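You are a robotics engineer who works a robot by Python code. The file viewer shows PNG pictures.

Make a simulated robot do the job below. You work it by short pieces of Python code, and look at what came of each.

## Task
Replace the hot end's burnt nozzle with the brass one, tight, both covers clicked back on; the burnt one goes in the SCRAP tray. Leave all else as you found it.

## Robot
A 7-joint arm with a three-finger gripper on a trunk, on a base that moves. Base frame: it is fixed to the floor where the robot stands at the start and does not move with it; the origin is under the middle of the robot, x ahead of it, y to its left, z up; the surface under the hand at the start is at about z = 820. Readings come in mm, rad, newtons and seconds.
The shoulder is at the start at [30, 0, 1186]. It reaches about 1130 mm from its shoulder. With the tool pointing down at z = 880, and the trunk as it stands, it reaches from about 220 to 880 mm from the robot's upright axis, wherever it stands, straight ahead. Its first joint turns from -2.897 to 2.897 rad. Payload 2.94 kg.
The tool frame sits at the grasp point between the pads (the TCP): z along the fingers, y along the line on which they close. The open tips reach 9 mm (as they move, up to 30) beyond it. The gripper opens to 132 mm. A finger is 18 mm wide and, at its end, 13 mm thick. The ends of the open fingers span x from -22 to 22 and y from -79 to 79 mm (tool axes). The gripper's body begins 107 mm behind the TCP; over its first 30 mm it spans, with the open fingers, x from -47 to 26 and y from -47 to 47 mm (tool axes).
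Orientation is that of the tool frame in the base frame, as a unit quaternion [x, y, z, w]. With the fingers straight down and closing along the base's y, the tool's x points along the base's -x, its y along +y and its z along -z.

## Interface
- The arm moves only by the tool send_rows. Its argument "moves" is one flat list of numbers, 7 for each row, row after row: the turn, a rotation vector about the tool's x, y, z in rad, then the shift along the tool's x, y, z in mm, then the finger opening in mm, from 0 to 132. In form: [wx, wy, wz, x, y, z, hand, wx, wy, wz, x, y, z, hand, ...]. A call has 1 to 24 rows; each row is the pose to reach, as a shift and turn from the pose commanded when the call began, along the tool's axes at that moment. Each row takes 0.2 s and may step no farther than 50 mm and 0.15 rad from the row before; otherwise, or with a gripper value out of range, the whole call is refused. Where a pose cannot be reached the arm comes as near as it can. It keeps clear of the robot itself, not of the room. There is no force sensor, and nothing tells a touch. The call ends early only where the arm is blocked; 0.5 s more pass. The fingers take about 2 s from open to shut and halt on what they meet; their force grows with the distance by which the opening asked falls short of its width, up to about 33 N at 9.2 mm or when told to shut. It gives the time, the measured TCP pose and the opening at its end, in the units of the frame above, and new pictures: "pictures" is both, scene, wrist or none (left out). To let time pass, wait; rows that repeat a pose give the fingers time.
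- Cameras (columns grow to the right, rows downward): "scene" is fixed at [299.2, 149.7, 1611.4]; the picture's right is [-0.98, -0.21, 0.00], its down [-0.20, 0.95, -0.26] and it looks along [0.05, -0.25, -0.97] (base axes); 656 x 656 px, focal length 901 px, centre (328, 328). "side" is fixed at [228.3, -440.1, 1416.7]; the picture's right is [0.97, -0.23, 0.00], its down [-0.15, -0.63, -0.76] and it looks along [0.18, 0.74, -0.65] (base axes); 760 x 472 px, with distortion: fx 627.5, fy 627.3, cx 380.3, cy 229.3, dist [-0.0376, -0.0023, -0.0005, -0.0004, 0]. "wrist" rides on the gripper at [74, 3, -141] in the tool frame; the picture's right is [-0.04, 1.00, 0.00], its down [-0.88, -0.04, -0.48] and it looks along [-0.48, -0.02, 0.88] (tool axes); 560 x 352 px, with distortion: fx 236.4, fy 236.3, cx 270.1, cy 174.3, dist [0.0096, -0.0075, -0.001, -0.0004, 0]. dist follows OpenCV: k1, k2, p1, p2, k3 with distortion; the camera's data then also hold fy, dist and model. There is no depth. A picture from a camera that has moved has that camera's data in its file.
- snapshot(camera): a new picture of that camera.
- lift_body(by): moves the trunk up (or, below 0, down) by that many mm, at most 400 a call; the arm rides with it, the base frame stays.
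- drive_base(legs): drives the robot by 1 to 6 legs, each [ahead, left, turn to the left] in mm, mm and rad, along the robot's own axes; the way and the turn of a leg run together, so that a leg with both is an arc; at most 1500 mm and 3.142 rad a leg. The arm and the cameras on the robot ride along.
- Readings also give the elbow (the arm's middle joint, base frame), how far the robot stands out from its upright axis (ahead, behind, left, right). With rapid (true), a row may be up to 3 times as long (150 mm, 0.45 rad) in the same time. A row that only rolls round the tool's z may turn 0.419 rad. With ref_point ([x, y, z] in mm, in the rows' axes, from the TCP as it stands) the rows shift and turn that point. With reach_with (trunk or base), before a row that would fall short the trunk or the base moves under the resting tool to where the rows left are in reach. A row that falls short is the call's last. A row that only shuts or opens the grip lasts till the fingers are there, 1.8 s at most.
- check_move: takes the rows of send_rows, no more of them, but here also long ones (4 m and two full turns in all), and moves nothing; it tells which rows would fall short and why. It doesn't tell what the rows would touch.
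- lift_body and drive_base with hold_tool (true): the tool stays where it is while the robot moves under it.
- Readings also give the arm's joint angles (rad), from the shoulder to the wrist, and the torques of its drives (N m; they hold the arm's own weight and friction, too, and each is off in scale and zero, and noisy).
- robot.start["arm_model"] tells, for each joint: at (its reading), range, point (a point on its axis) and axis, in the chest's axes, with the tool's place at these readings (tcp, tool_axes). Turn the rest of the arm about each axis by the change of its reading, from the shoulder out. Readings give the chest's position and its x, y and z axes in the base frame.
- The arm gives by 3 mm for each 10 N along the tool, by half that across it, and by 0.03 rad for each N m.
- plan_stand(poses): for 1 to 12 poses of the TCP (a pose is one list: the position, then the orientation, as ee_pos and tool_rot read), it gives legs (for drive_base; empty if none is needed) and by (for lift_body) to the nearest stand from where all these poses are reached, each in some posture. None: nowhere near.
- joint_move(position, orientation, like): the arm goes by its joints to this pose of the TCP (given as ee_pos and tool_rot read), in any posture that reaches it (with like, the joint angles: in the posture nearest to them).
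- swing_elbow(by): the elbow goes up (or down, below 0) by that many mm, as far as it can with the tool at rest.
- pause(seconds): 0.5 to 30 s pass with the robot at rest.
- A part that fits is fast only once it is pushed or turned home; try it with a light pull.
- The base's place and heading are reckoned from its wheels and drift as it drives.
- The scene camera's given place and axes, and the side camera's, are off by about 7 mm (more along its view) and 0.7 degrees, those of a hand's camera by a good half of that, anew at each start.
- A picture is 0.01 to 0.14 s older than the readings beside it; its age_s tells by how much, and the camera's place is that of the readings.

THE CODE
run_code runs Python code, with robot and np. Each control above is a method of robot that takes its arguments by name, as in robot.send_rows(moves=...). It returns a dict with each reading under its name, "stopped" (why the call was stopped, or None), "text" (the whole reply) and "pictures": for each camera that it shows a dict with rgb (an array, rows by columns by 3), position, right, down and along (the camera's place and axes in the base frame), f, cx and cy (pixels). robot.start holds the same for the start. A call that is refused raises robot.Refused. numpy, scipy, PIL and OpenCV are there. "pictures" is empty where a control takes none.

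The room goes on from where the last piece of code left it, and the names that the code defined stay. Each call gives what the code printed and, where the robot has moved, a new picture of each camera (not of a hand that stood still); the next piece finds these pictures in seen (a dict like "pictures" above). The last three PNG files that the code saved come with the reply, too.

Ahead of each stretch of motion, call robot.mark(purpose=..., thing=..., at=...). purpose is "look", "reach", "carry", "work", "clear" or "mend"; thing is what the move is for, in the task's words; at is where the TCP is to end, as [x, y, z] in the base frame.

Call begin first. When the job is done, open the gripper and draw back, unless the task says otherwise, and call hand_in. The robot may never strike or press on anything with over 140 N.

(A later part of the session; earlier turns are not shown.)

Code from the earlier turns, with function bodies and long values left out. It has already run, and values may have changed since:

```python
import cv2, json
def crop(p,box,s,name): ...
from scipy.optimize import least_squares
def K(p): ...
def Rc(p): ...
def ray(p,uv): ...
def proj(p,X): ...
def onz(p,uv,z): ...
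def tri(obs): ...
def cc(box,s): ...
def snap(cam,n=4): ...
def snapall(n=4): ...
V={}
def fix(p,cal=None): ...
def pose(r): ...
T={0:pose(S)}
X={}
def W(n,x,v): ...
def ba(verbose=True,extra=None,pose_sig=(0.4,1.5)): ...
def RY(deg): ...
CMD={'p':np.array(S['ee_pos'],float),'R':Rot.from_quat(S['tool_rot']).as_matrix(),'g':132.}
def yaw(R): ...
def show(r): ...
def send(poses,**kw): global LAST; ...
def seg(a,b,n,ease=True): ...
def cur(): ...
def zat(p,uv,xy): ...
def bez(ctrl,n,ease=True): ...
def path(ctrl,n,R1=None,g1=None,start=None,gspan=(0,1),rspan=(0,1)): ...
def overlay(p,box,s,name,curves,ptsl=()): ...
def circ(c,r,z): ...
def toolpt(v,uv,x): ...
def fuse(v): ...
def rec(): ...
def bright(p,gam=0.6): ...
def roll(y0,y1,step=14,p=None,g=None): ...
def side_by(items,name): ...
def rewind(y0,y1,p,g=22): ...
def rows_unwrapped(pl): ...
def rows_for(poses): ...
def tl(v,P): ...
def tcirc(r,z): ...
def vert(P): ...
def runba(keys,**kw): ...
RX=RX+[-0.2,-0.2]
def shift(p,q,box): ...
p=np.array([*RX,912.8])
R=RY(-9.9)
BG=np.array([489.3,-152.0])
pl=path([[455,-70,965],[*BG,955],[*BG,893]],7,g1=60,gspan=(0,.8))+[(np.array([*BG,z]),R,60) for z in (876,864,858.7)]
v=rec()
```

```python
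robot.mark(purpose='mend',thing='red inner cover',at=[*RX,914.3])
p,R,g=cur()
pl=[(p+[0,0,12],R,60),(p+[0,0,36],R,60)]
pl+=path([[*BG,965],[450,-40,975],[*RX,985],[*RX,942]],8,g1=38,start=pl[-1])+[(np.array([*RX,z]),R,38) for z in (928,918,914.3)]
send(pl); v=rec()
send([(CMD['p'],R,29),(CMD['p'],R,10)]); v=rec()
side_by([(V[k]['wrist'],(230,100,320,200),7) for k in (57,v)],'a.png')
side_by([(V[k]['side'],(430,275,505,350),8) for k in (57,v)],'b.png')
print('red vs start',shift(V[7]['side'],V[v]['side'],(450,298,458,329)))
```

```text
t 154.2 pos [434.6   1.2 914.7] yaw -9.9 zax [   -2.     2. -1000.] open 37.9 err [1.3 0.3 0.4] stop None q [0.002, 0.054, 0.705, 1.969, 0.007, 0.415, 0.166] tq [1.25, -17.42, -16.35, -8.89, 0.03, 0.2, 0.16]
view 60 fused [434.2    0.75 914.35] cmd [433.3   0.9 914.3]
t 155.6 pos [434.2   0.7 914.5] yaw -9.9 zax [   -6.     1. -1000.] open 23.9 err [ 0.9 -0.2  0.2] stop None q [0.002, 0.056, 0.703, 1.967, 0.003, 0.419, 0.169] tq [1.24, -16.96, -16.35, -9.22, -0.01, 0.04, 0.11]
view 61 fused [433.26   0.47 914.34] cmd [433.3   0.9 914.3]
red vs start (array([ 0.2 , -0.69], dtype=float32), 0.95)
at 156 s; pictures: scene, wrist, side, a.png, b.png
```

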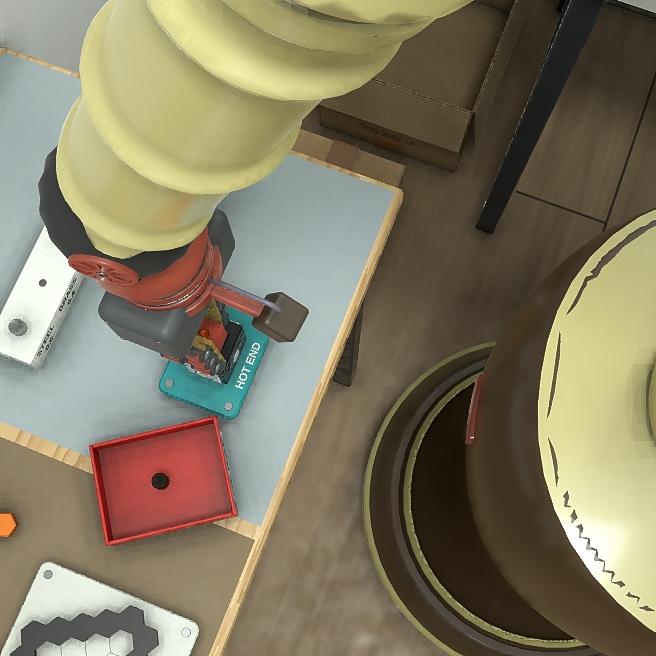

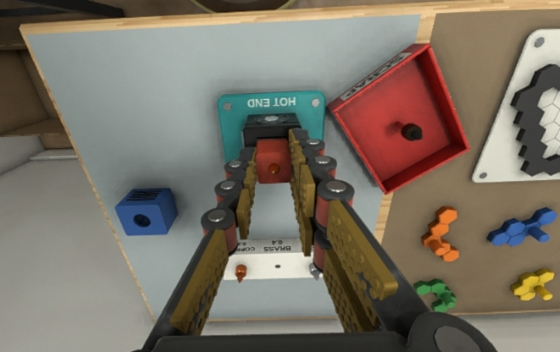

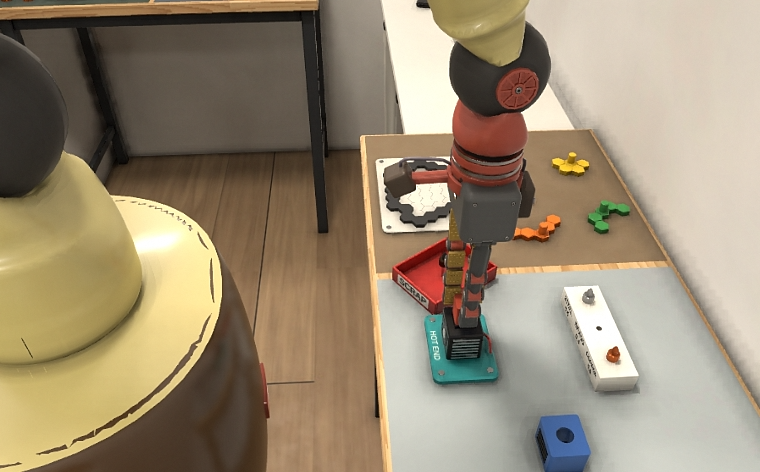

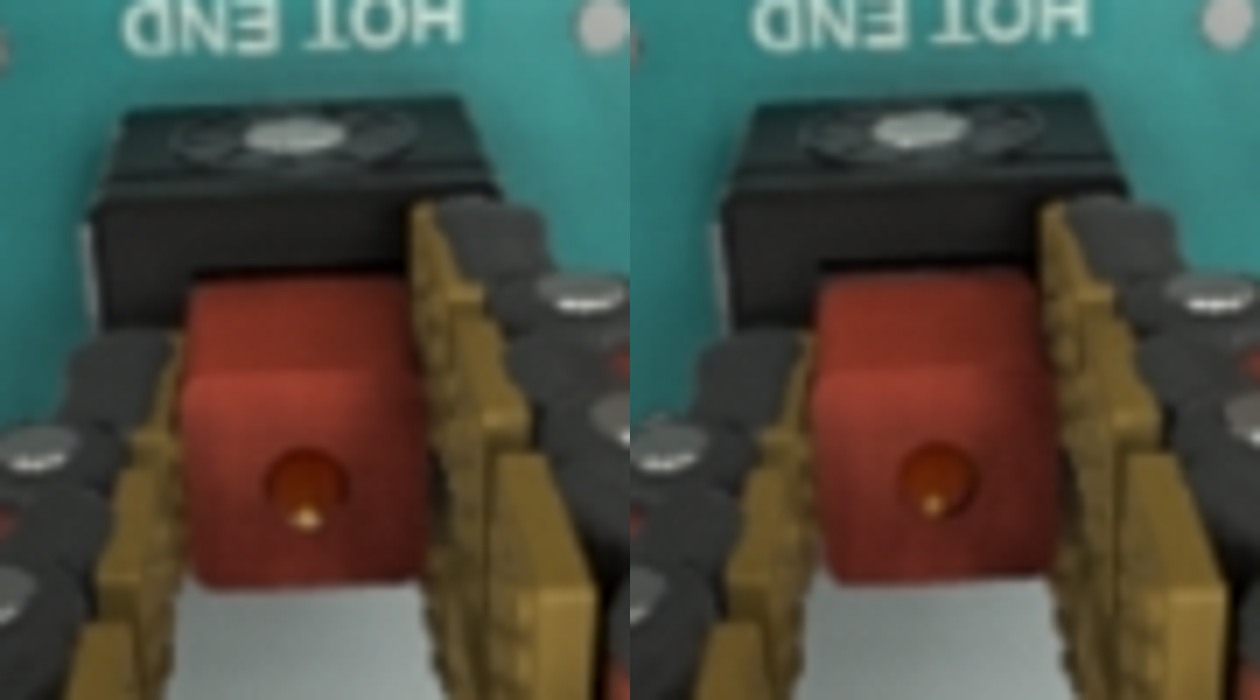

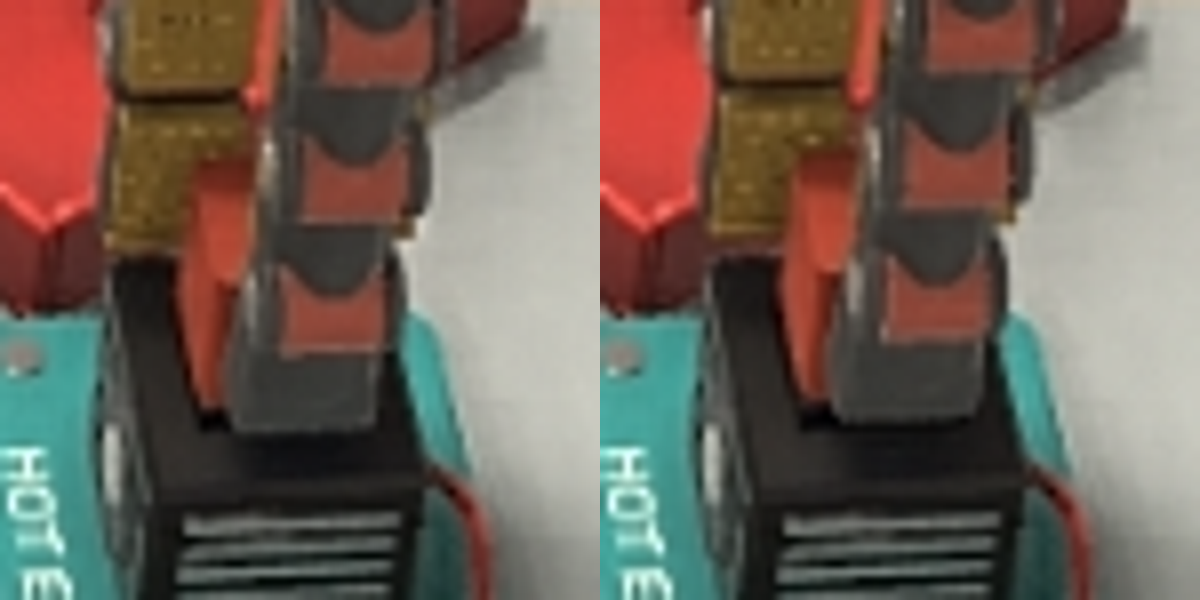

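```python
RX=RX+[0,-0.3]
send([(np.array([*RX,z]),R,10) for z in (920,928,934,928,921,916,912,908,904.5)]); v=rec()
print('red vs start',shift(V[7]['side'],V[v]['side'],(450,298,458,329)))
side_by([(V[k]['wrist'],(230,100,320,200),7) for k in (57,v)],'a.png')
side_by([(V[k]['side'],(430,275,505,350),8) for k in (7,v)],'b.png')
```

```text
t 157.6 pos [433.6   0.9 913.4] yaw -10.0 zax [   -6.     3. -1000.] open 23.9 err [0.3 0.3 8.9] stop None q [0.002, 0.063, 0.705, 1.96, 0.01, 0.419, 0.161] tq [-0.79, -9.78, -9.33, -7.02, 0.01, -1.18, 0.33]
view 62 fused [433.91   0.06 912.82] cmd [433.3   0.6 904.5]
red vs start (array([-0.02, -0.07], dtype=float32), 0.981)
at 158 s; pictures: scene, wrist, side, a.png, b.png
```

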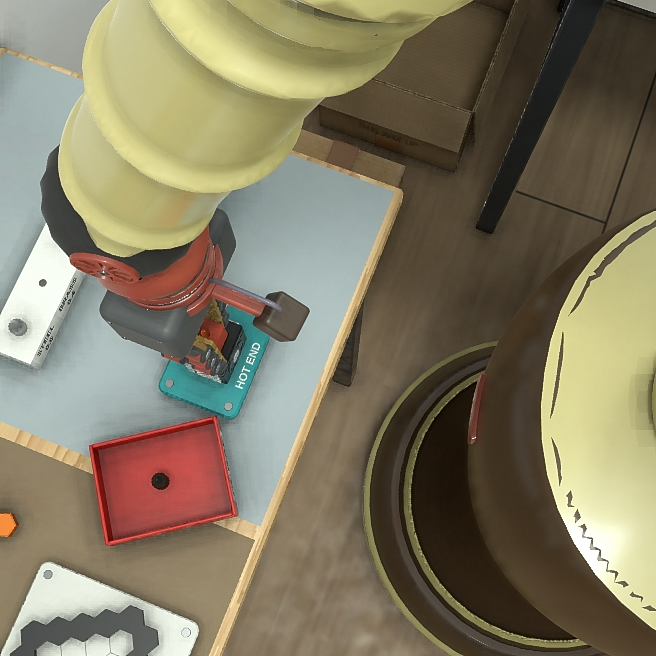

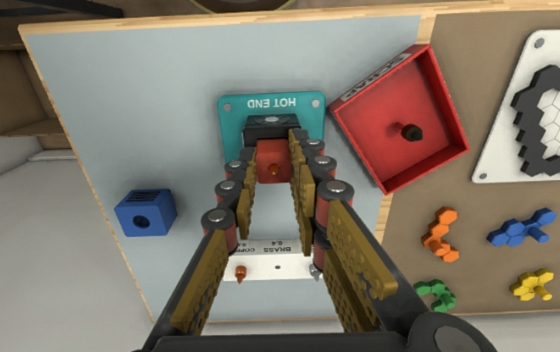

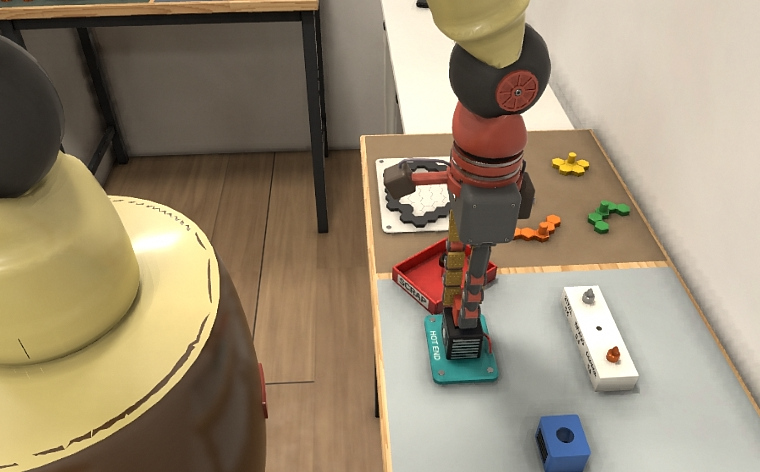

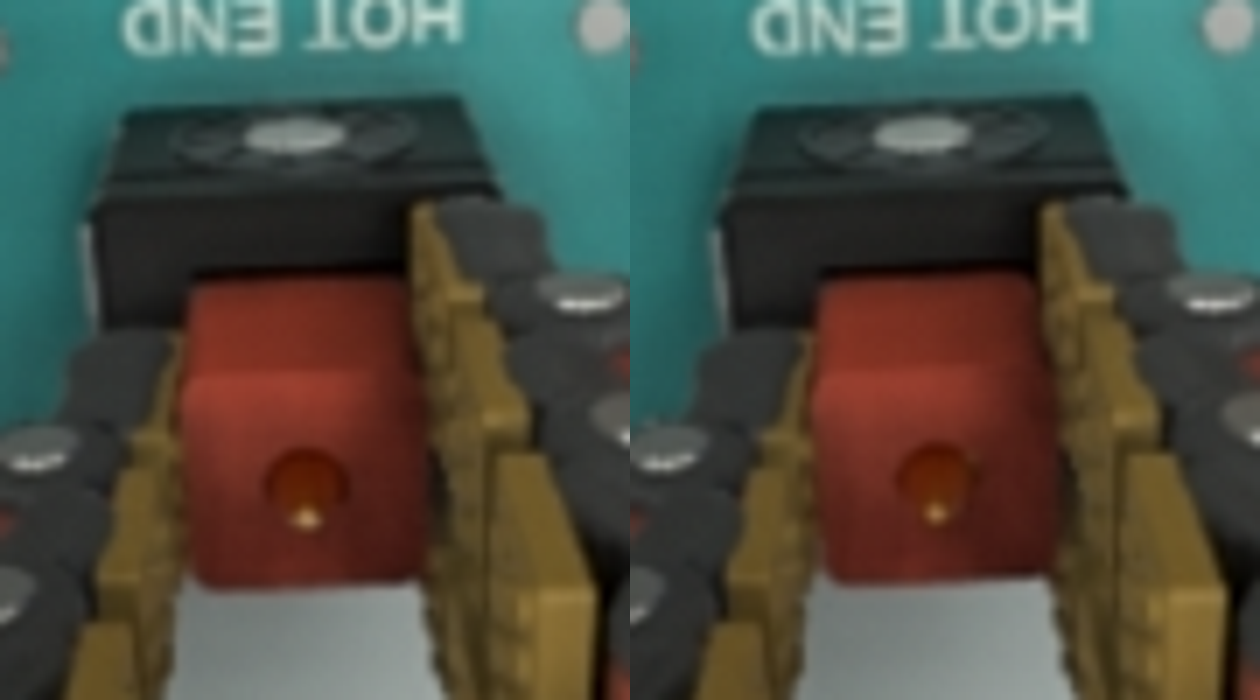

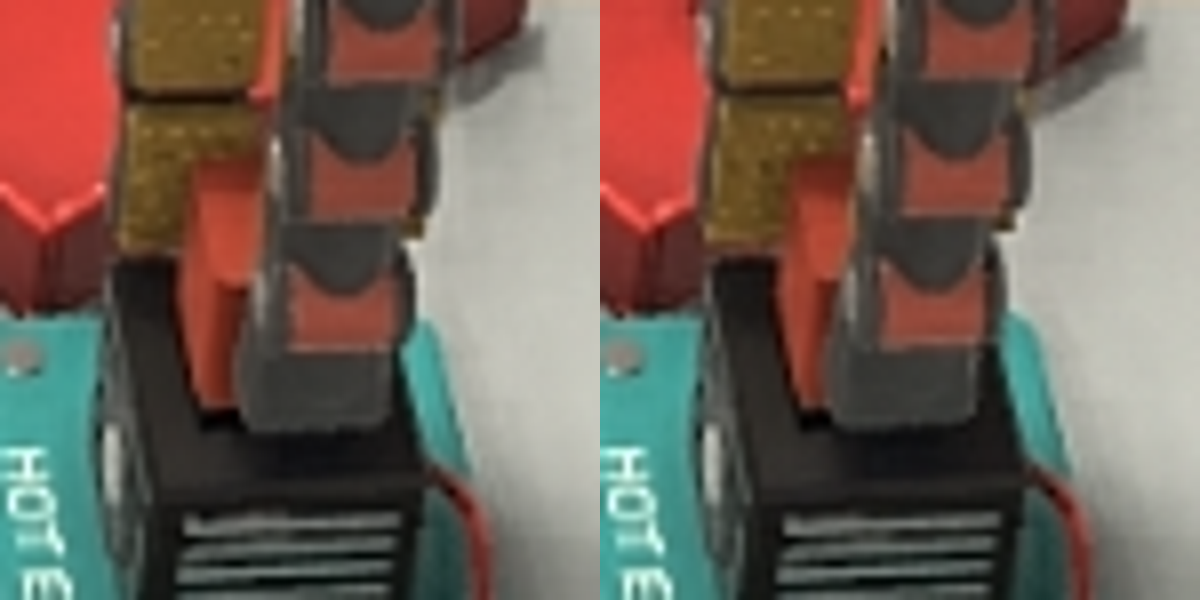

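```python
p=np.array([*RX,911.8])
send([(p,R,10),(p,R,40)]); v=rec()
print('red vs start',shift(V[6]['side'],V[v]['side'],(450,292,459,329)))
side_by([(V[k]['wrist'],(230,100,320,200),7) for k in (6,60,v)],'a.png')
side_by([(V[k]['side'],(435,280,485,340),9) for k in (6,60,v)],'b.png')
```

```text
t 158.7 pos [434.1   0.5 911.8] yaw -9.9 zax [    0.     4. -1000.] open 39.9 err [ 0.8 -0.1  0. ] stop None q [0.003, 0.054, 0.71, 1.969, 0.012, 0.403, 0.157] tq [-0.04, -18.05, -16.49, -8.62, -0.21, 0.13, 0.33]
view 63 fused [433.84   0.07 912.19] cmd [433.3   0.6 911.8]
red vs start (array([-0.19, -0.28], dtype=float32), 0.959)
at 159 s; pictures: scene, wrist, side, a.png, b.png
```

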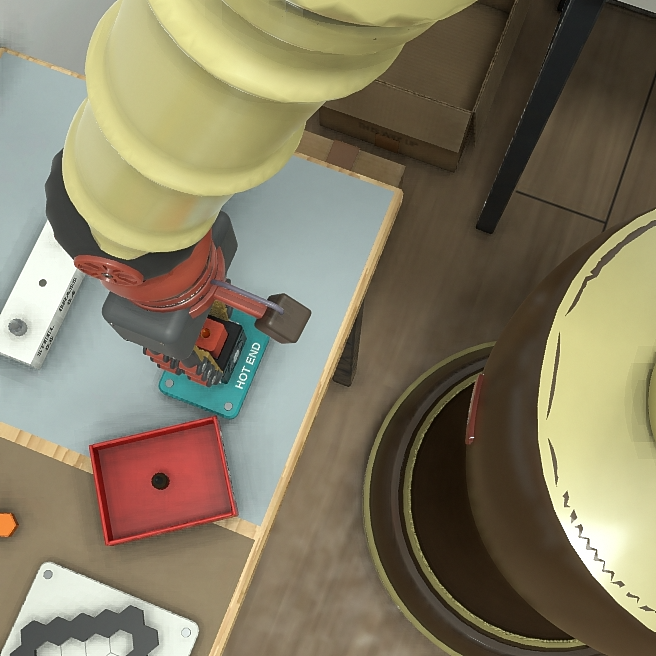

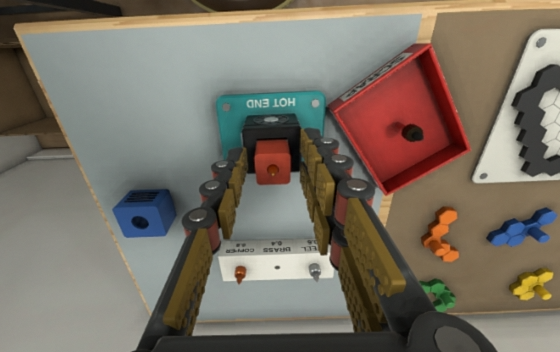

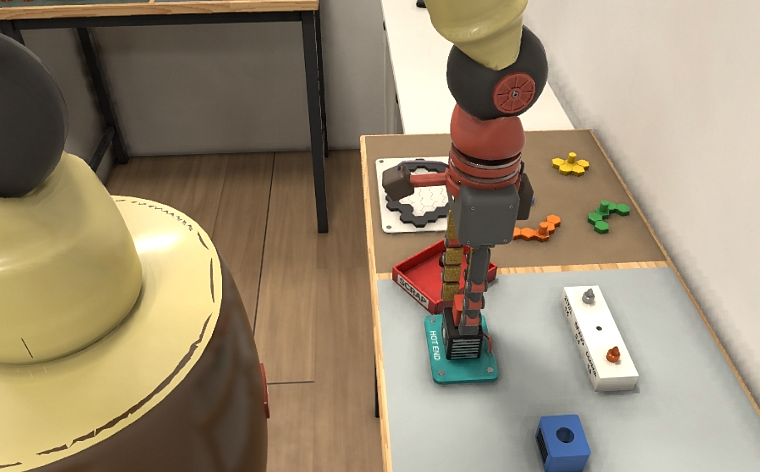

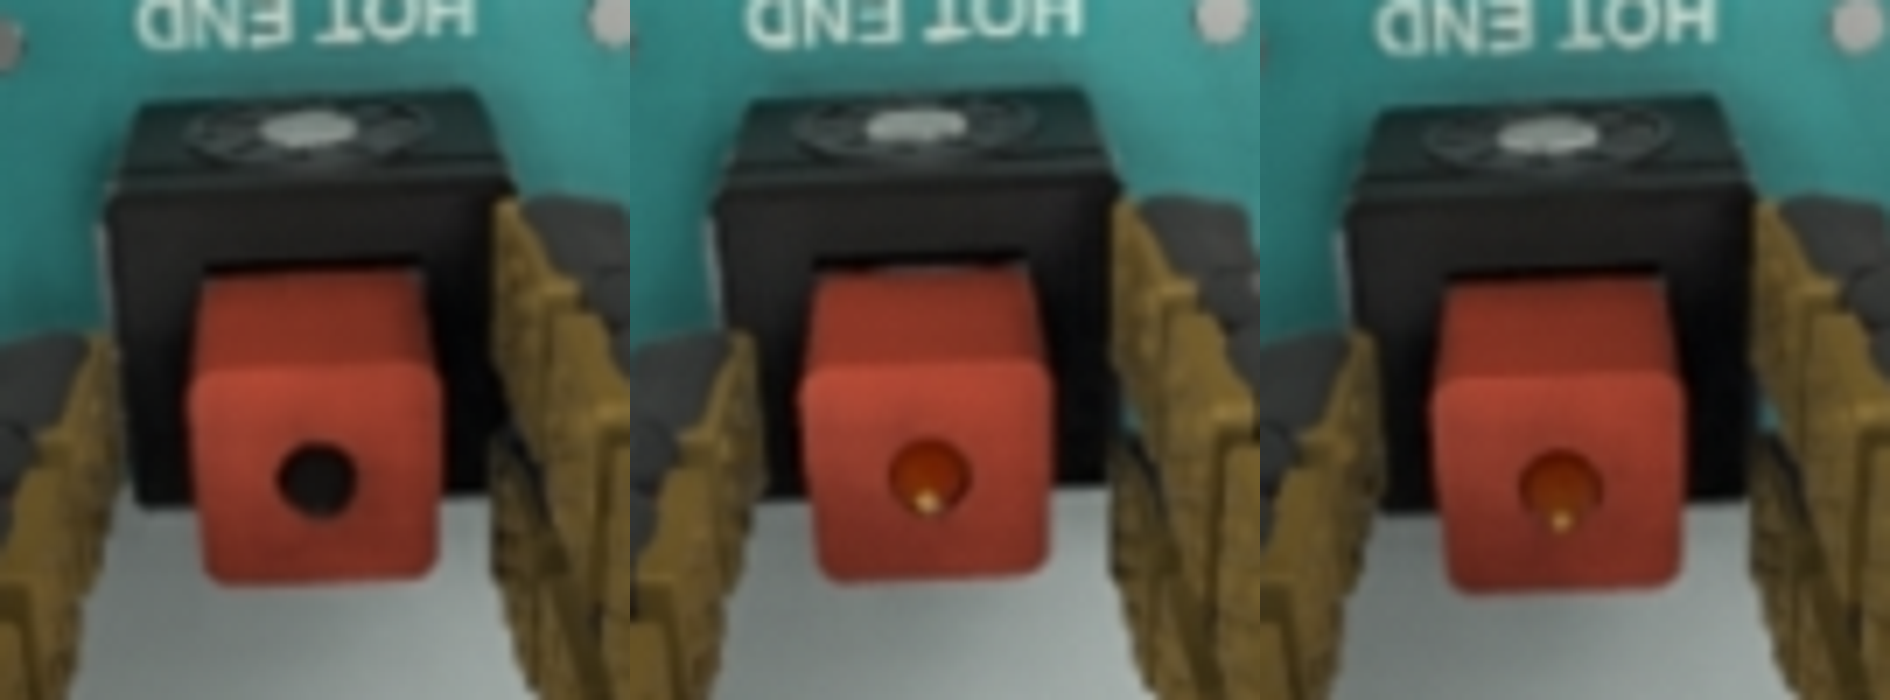

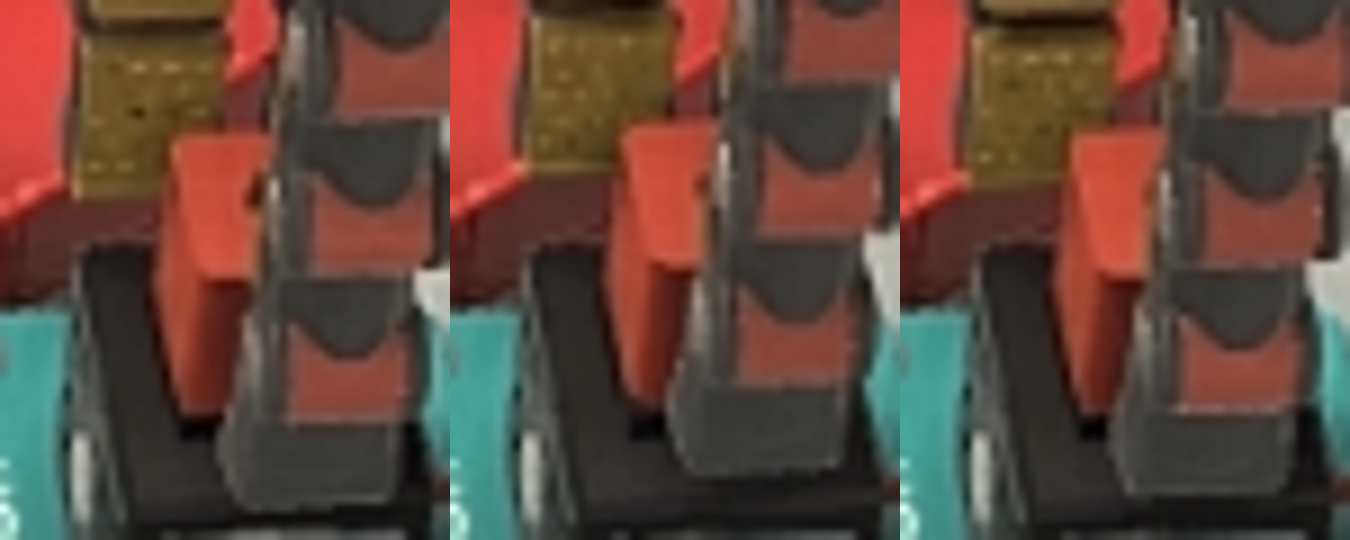

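```python
robot.mark(purpose='reach',thing='blue outer cover',at=[*BG,858])
p,R,g=cur()
BG=np.array([489.2,-152.4])
pl=[(p+[0,0,12],R,40),(p+[0,0,37],R,44)]
pl+=path([[455,-70,965],[*BG,955],[*BG,893]],7,g1=60,gspan=(0,.8),start=pl[-1])+[(np.array([*BG,z]),R,60) for z in (876,864,858)]
send(pl); v=rec()
side_by([(V[k]['wrist'],(220,110,330,210),6) for k in (5,v)],'a.png')
side_by([(V[k]['side'],(445,285,485,335),12) for k in (5,59,v)],'b.png')
side_by([(V[k]['scene'],(180,308,230,365),10) for k in (5,59,v)],'c.png')
print('red lower part',[shift(V[5]['side'],V[k]['side'],(448,307,483,326)) for k in (59,v)])
print('housing',[shift(V[5]['side'],V[k]['side'],(440,335,483,365)) for k in (59,v)])
```

```text
t 162.6 pos [ 490.6 -152.4  855.6] yaw -9.9 zax [   -4.     2. -1000.] open 60.2 err [ 1.4  0.  -2.4] stop None q [0.321, 0.3, 0.698, 1.728, 0.005, 0.417, -0.154] tq [-0.18, -24.81, -18.21, -8.63, 0.01, 0.17, 0.32]
view 64 fused [ 490.69 -151.89  855.89] cmd [ 489.2 -152.4  858. ]
red lower part [(array([-0.28, -1.15], dtype=float32), 0.97), (array([-0.15, -0.18], dtype=float32), 0.987)]
housing [(array([0.01, 0.  ], dtype=float32), 1.0), (array([0.01, 0.  ], dtype=float32), 1.0)]
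at 163 s; pictures: scene, wrist, side, a.png, b.png, c.png
```

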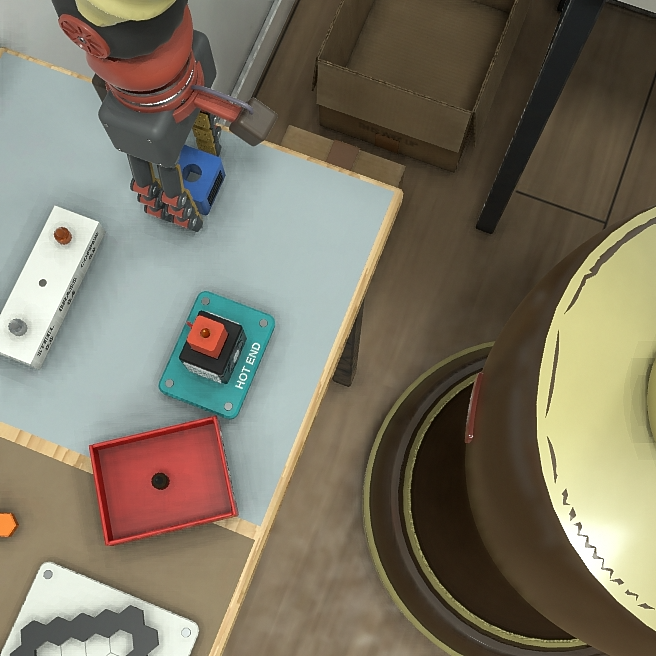

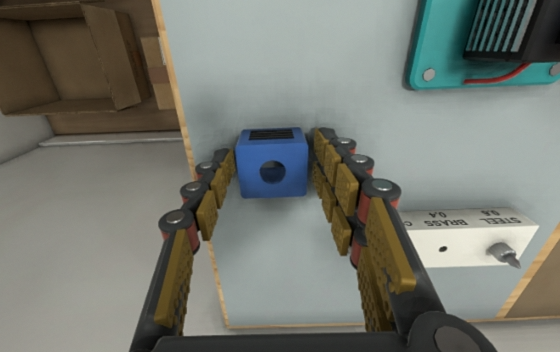

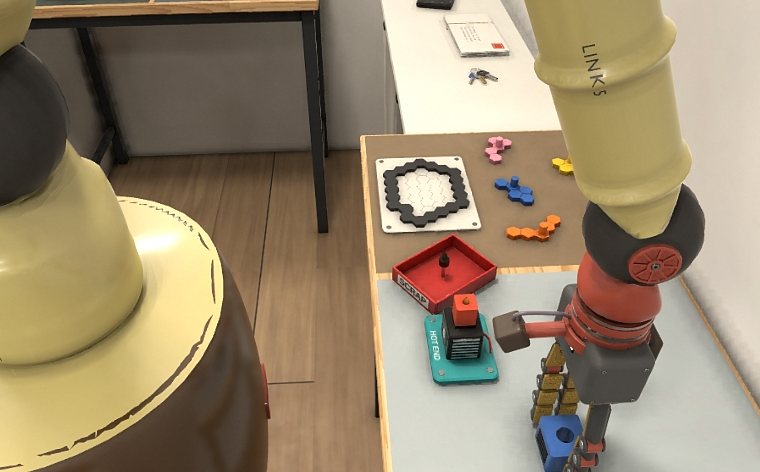

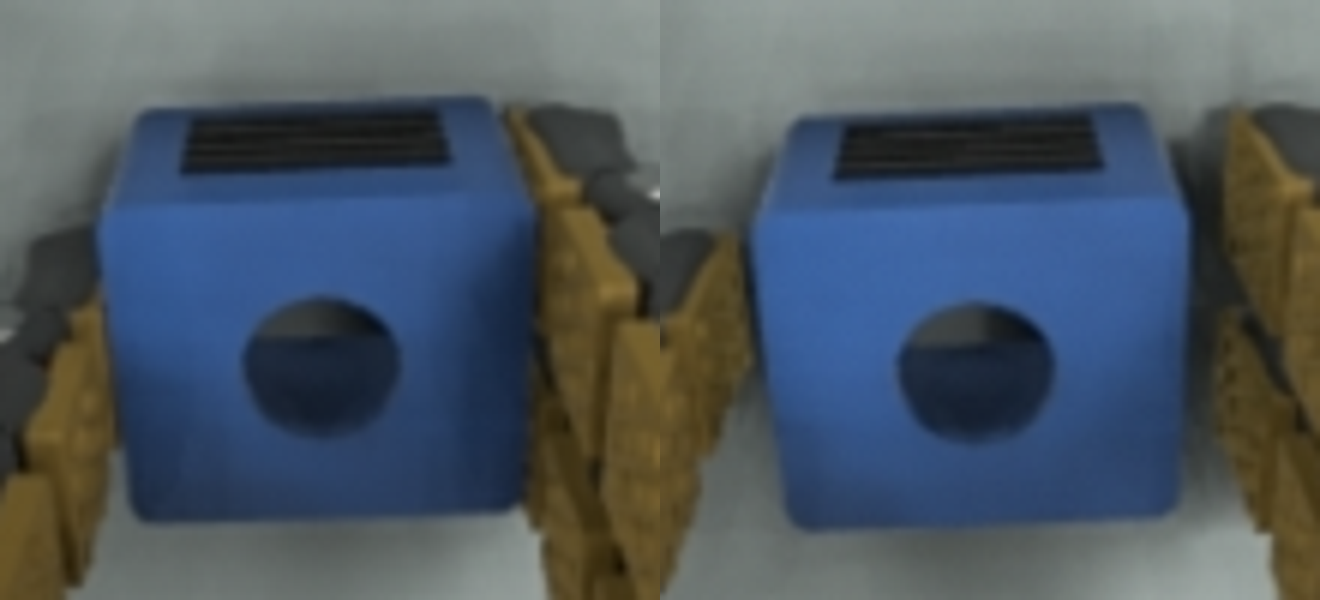

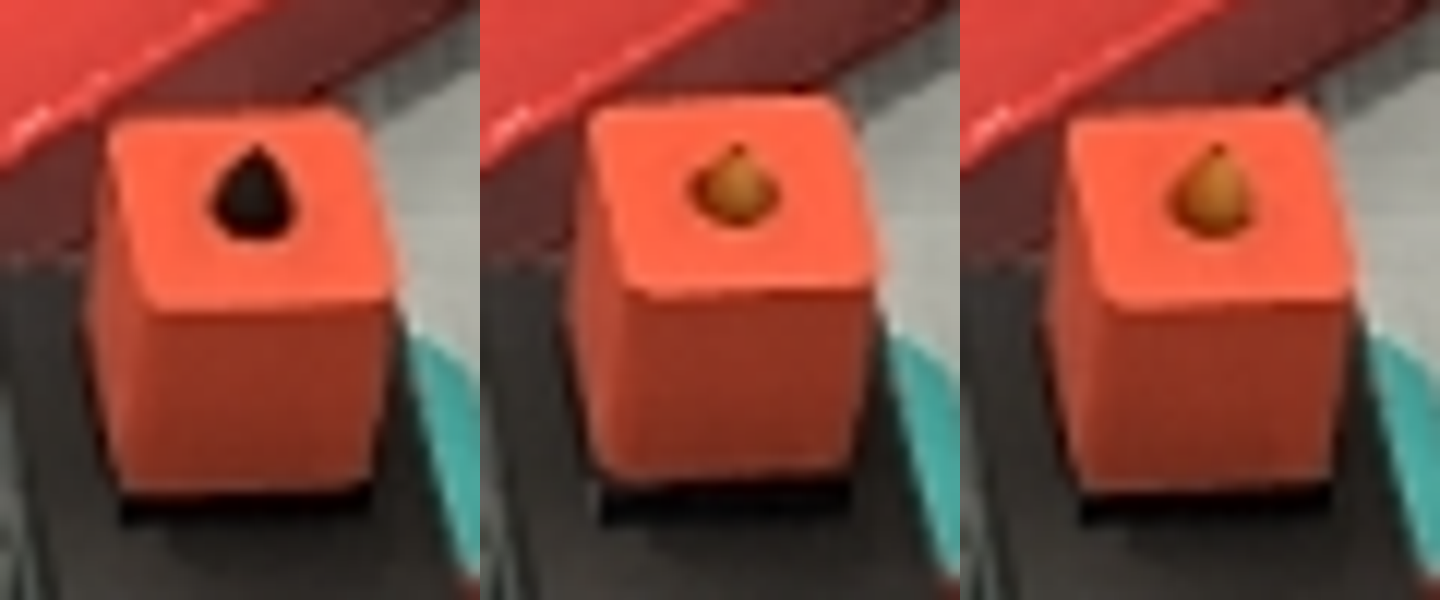

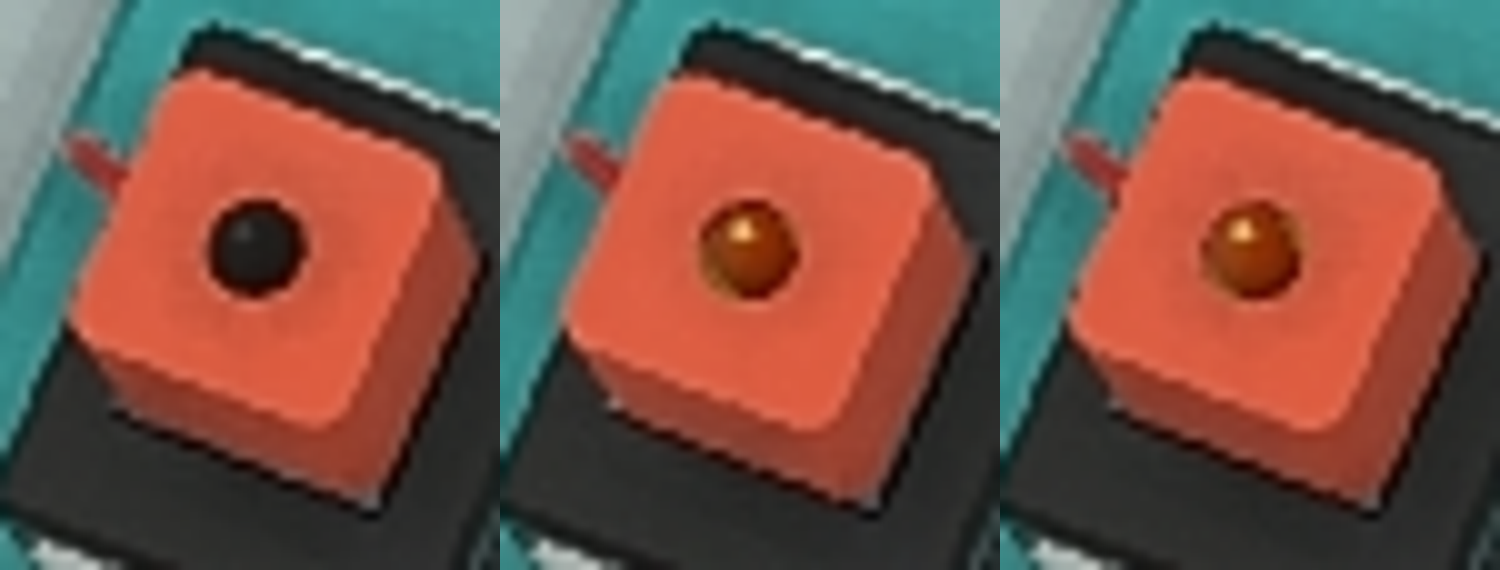

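```python
def redness(p): 
    x=p['rgb'].astype(np.float32); return x[...,0]-x[...,2]
def mshift(p,q,poly,hole=None,f=redness):
    A,B=f(p),f(q); m=np.zeros(A.shape,np.uint8); cv2.fillPoly(m,[np.array(poly,np.int32)],1)
    if hole: cv2.circle(m,hole[:2],hole[2],0,-1)
    ys,xs=np.nonzero(m)
    from scipy.ndimage import map_coordinates,gaussian_filter
    A=gaussian_filter(A,0.7);B=gaussian_filter(B,0.7)
    r=least_squares(lambda t: map_coordinates(B,[ys+t[1],xs+t[0]],order=3)*t[2]+t[3]-A[ys,xs],[0.01,0.01,1,0],diff_step=None,x_scale=[1,1,.1,10],jac='3-point')
    return r.x[:2].round(2),round(float(np.sqrt(np.mean(r.fun**2))),1)
def redness(p): 
    x=p['rgb'].astype(np.float64); return x[...,0]-x[...,2]
for k in (59,64):
    print(k,'scene',mshift(V[5]['scene'],V[k]['scene'],[(182,312),(232,312),(232,362),(182,362)],(205,333,8),redness),
      'side',mshift(V[5]['side'],V[k]['side'],[(448,291),(482,291),(482,330),(448,330)],(466,301,7),redness),
      'side bottom',mshift(V[5]['side'],V[k]['side'],[(450,315),(481,315),(481,330),(450,330)],None,redness))
for ref,ks in ((7,(57,58,61,62)),(6,(60,63))):
    for k in ks:
        print(k,'side',mshift(V[ref]['side'],V[k]['side'],[(449,313),(457,313),(457,329),(449,329)],None,redness))
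crop(V[7]['scene'],(180,308,240,365),10,'a.png')
side_by([(V[k]['scene'],(190,308,240,365),8) for k in (7,57,58,62)],'a.png')
side_by([(V[k]['scene'],(190,308,240,365),8) for k in (6,60,63)],'b.png')
```

```text
59 scene (array([-0.6 ,  0.21]), 4.7) side (array([ 0.17, -1.12]), 5.3) side bottom (array([ 0.01, -1.08]), 2.2)
64 scene (array([-0.06,  0.3 ]), 2.8) side (array([-0.07, -0.27]), 2.2) side bottom (array([-0.12, -0.3 ]), 1.4)
57 side (array([-0.21, -0.28]), 2.7)
58 side (array([-0.2, -0.3]), 2.9)
61 side (array([ 0.12, -1.21]), 3.7)
62 side (array([-0.24, -0.3 ]), 2.8)
60 side (array([ 0.09, -1.17]), 1.4)
63 side (array([-0.21, -0.43]), 1.4)
at 163 s; pictures: a.png, b.png
```

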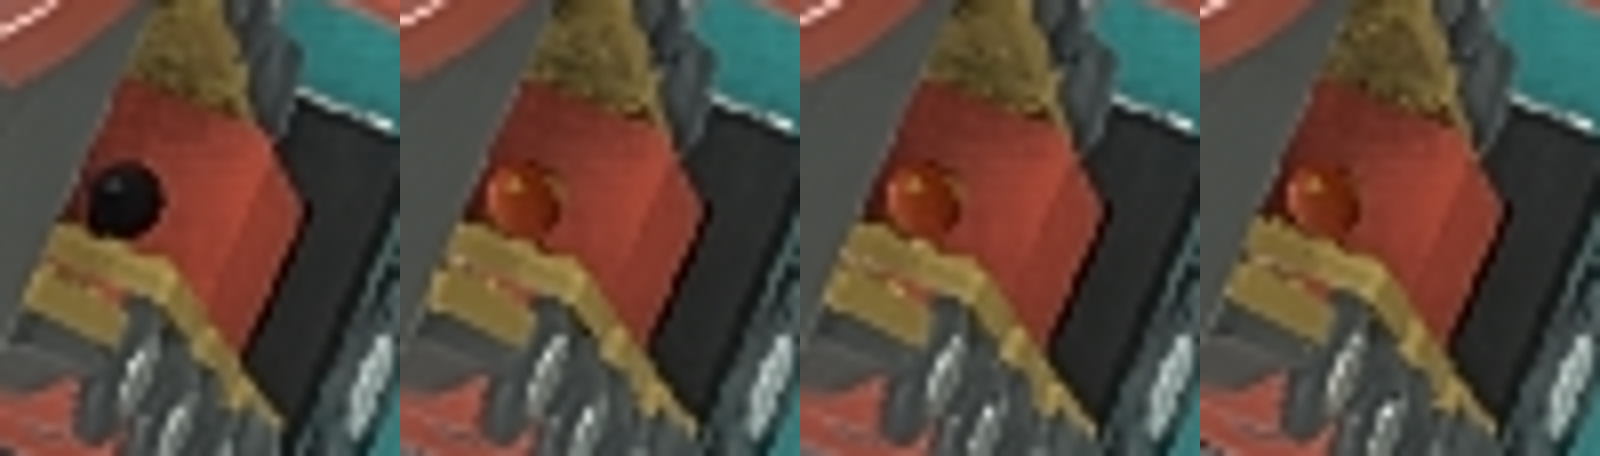

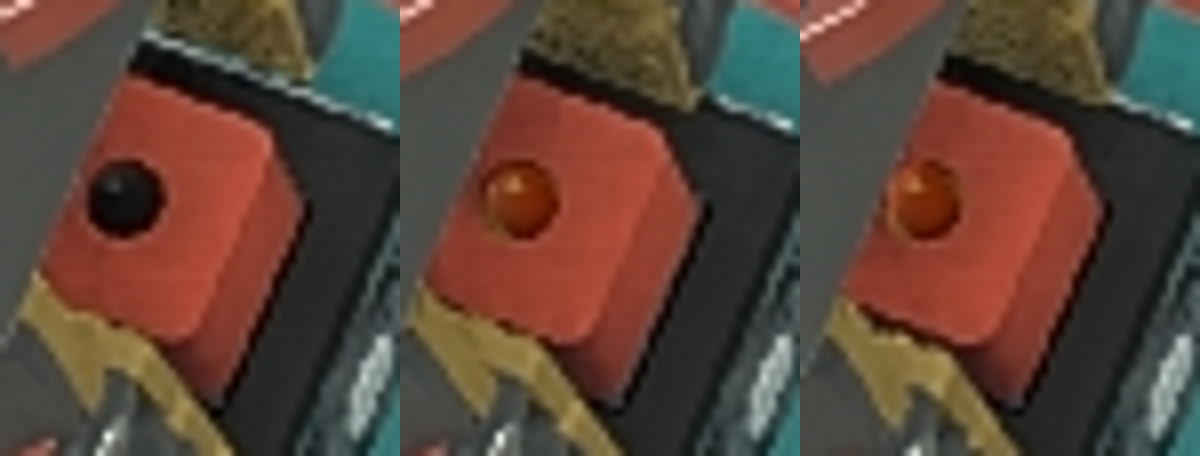

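```python
p,R,g=cur(); p=p+[0,-0.4,1.0]
send([(p,R,51),(p,R,30)]); v=rec(); vb=v
robot.mark(purpose='carry',thing='blue outer cover',at=[433.5,0.4,954])
BX=np.array([433.3,0.5])
pl=path([p+[0,0,100],[455,-60,980],[*BX,990],[*BX,954]],10)
send(pl); v=rec()
side_by([(V[k]['wrist'],(220,90,330,210),6) for k in (4,v)],'a.png')
side_by([(V[k]['side'],(430,245,505,350),8) for k in (4,v)],'b.png')
side_by([(V[k]['scene'],(170,280,255,385),7) for k in (4,v)],'c.png')
```

```text
t 163.8 pos [ 488.8 -151.3  858.5] yaw -10.0 zax [   -8.     3. -1000.] open 45.2 err [-0.4  1.5 -0.5] stop None q [0.321, 0.297, 0.698, 1.731, 0.005, 0.419, -0.155] tq [0.56, -23.8, -17.32, -8.64, -0.12, 0.27, 0.2]
view 65 fused [ 488.95 -151.24  858.39] cmd [ 489.2 -152.8  859. ]
t 166.8 pos [434.1   3.1 952.2] yaw -10.0 zax [   -8.     3. -1000.] open 45.2 err [ 0.8  2.6 -1.8] stop None q [0.0, -0.012, 0.663, 1.99, 0.007, 0.504, 0.166] tq [0.91, -17.08, -16.6, -9.88, -0.18, 0.18, 0.27]
view 66 fused [433.43   2.25 952.23] cmd [433.3   0.5 954. ]
at 167 s; pictures: scene, wrist, side, a.png, b.png, c.png
```

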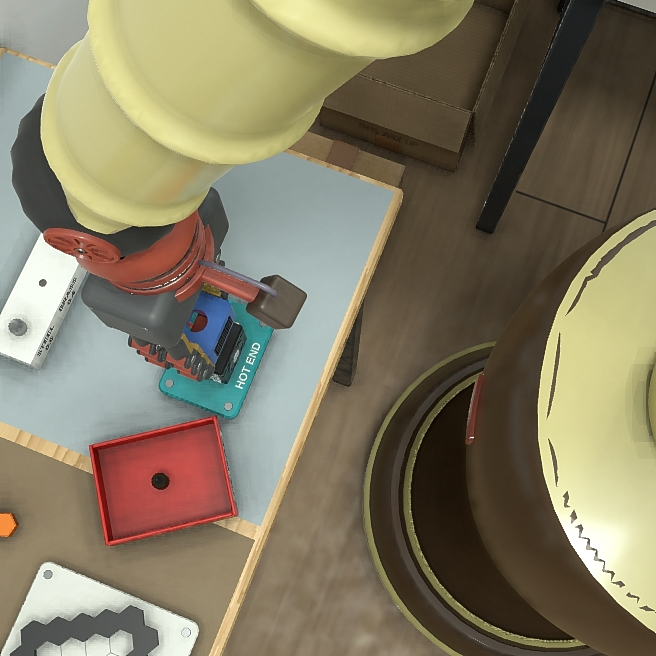

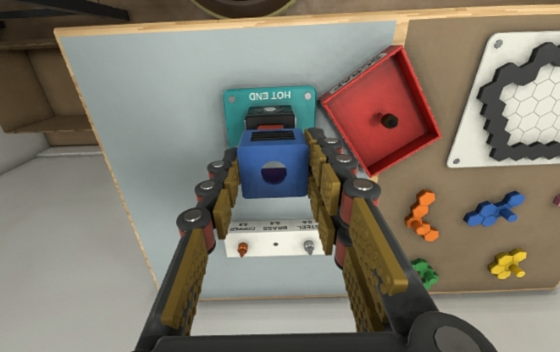

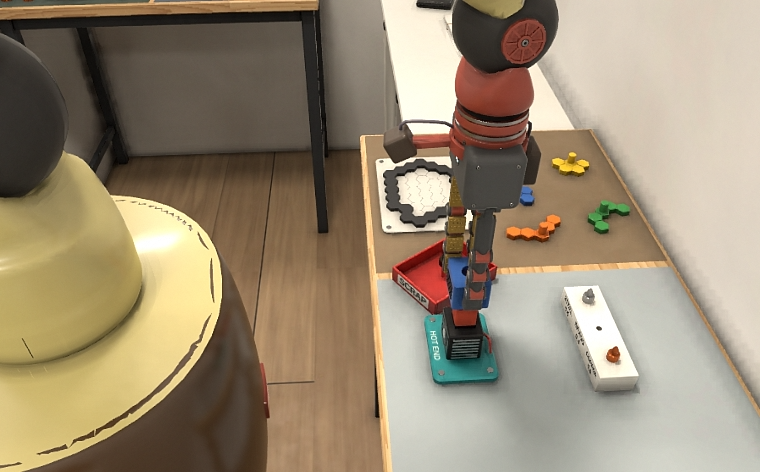

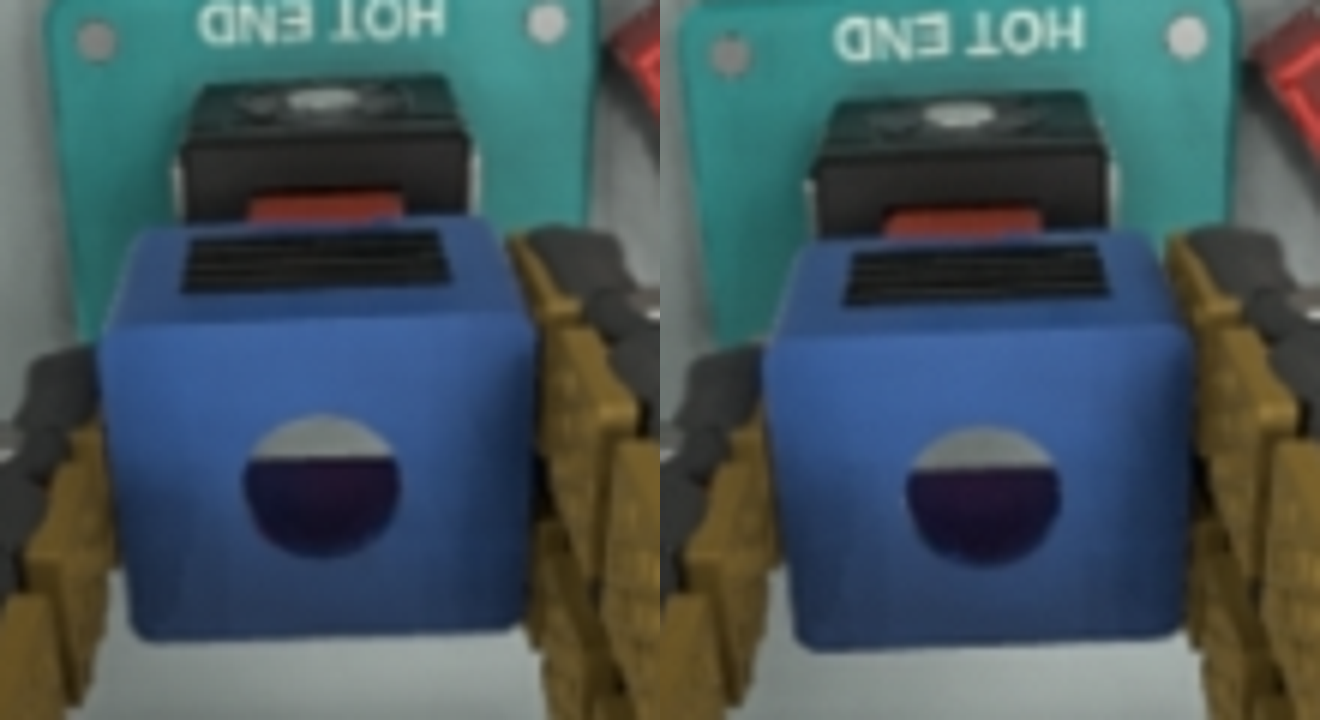

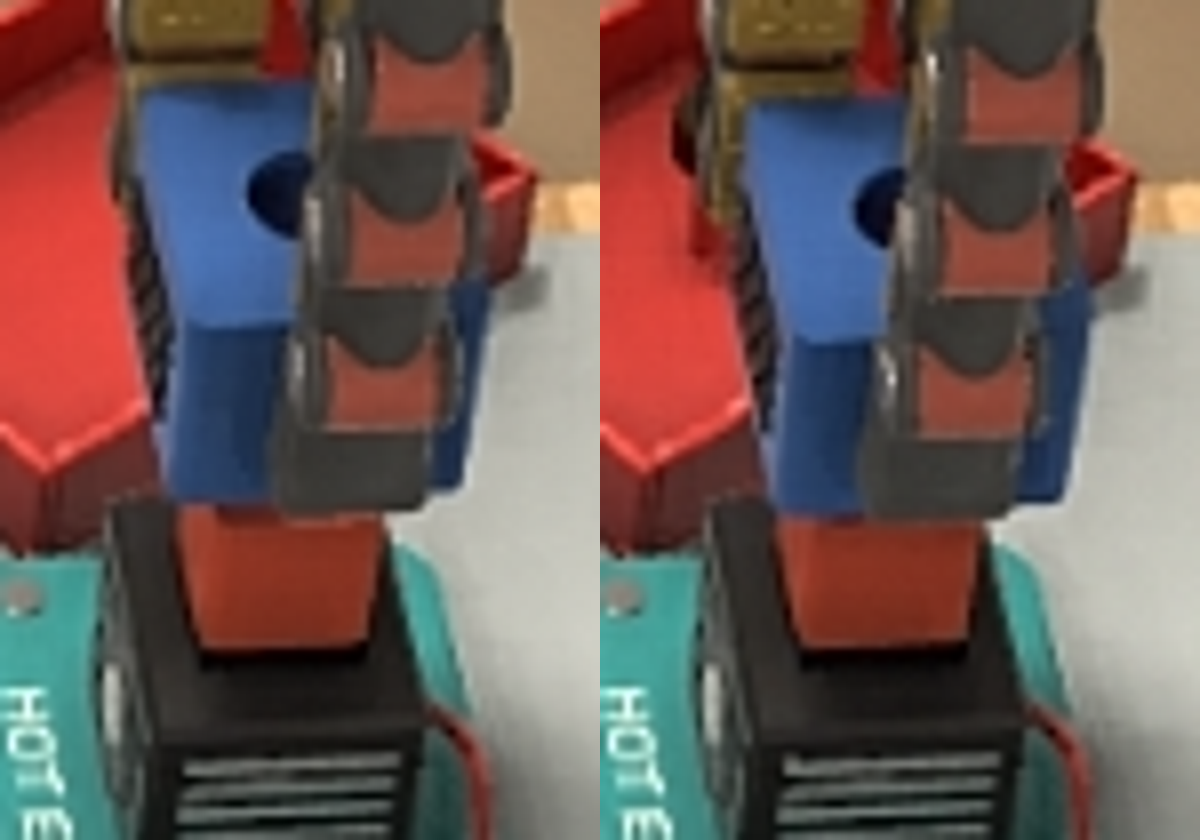

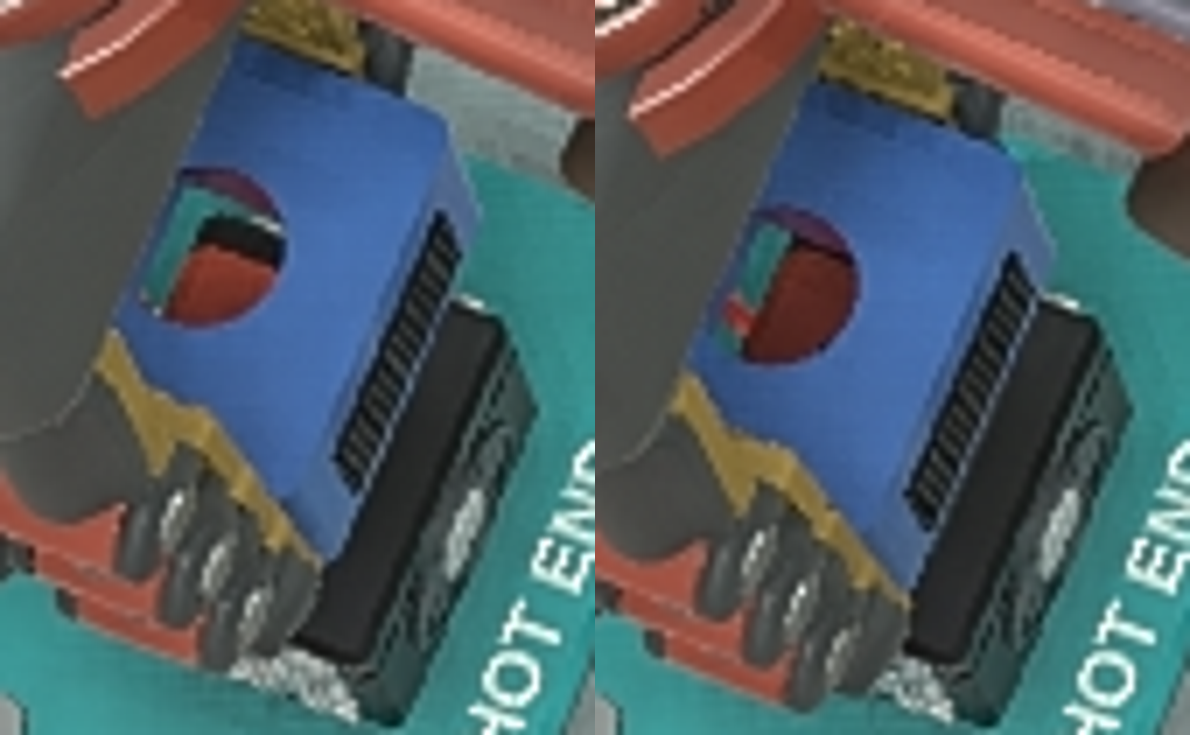

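```python
a=cc((220,90),6);c=cc((170,280),7)
w,s_=fix(V[66]['wrist']),fix(V[66]['scene'])
print(tri([(w,a(323,497)),(s_,c(189,287))]),X['hole'])
zt=T[66][0][2]-(858.4-854.3)
print('wrist',onz(w,a(323,497),zt),'scene',onz(s_,c(189,287),zt))
print('screws',onz(w,a(731-660,56),830)-X['screw_nr'],onz(w,a(1187-660,37),830)-X['screw_nl'])
w4,s4=fix(V[4]['wrist']),fix(V[4]['scene']); z4=T[4][0][2]-4.1
print('view4 wrist',onz(w4,a(322,486),z4),'scene',onz(s4,c(210,248),z4), T[4][0], onz(w4,a(97,42),830)-X['screw_nr'],onz(w4,a(547,23),830)-X['screw_nl'])
print('start hole in scene',onz(fix(V[0]['scene']),cc((140,270),6)(390,373),904.8))
```

```text
(array([432.15,   2.03, 949.18]), [array([ 0.2, -0.2]), array([-0. , -0.2])]) [432.87  -0.11 904.59]
wrist [432.78   1.78 948.13] scene [432.29   1.96 948.13]
screws [0.21 0.24 0.38] [0.26 0.06 0.21]
view4 wrist [430.78  -1.36 954.05] scene [429.88  -1.33 954.05] [432.76  -1.02 958.15] [0.45 0.07 0.38] [0.18 0.22 0.21]
start hole in scene [432.87  -0.15 904.8 ]
at 167 s; pictures: none, as the robot has not moved
```

```python
BX=BX+[0.4,-1.9]
robot.mark(purpose='work',thing='blue outer cover',at=[*BX,908.8])
send([(np.array([*BX,z]),R,30) for z in (947,937,927,920,915.5)]); v=rec()
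side_by([(V[k]['wrist'],(220,100,330,210),6) for k in (3,v)],'a.png')
side_by([(V[k]['side'],(430,265,505,350),8) for k in (3,v)],'b.png')
side_by([(V[k]['scene'],(180,295,255,385),8) for k in (3,v)],'c.png')
```

```text
t 168.3 pos [432.4   0.2 916.9] yaw -10.0 zax [   -8.     5. -1000.] open 45.2 err [-1.3  1.6  1.4] stop None q [0.009, 0.049, 0.709, 1.963, 0.016, 0.426, 0.148] tq [1.24, -16.69, -15.55, -9.19, -0.51, -0.6, 0.34]
view 67 fused [432.99  -0.51 917.03] cmd [433.7  -1.4 915.5]
at 168 s; pictures: scene, wrist, side, a.png, b.png, c.png
```

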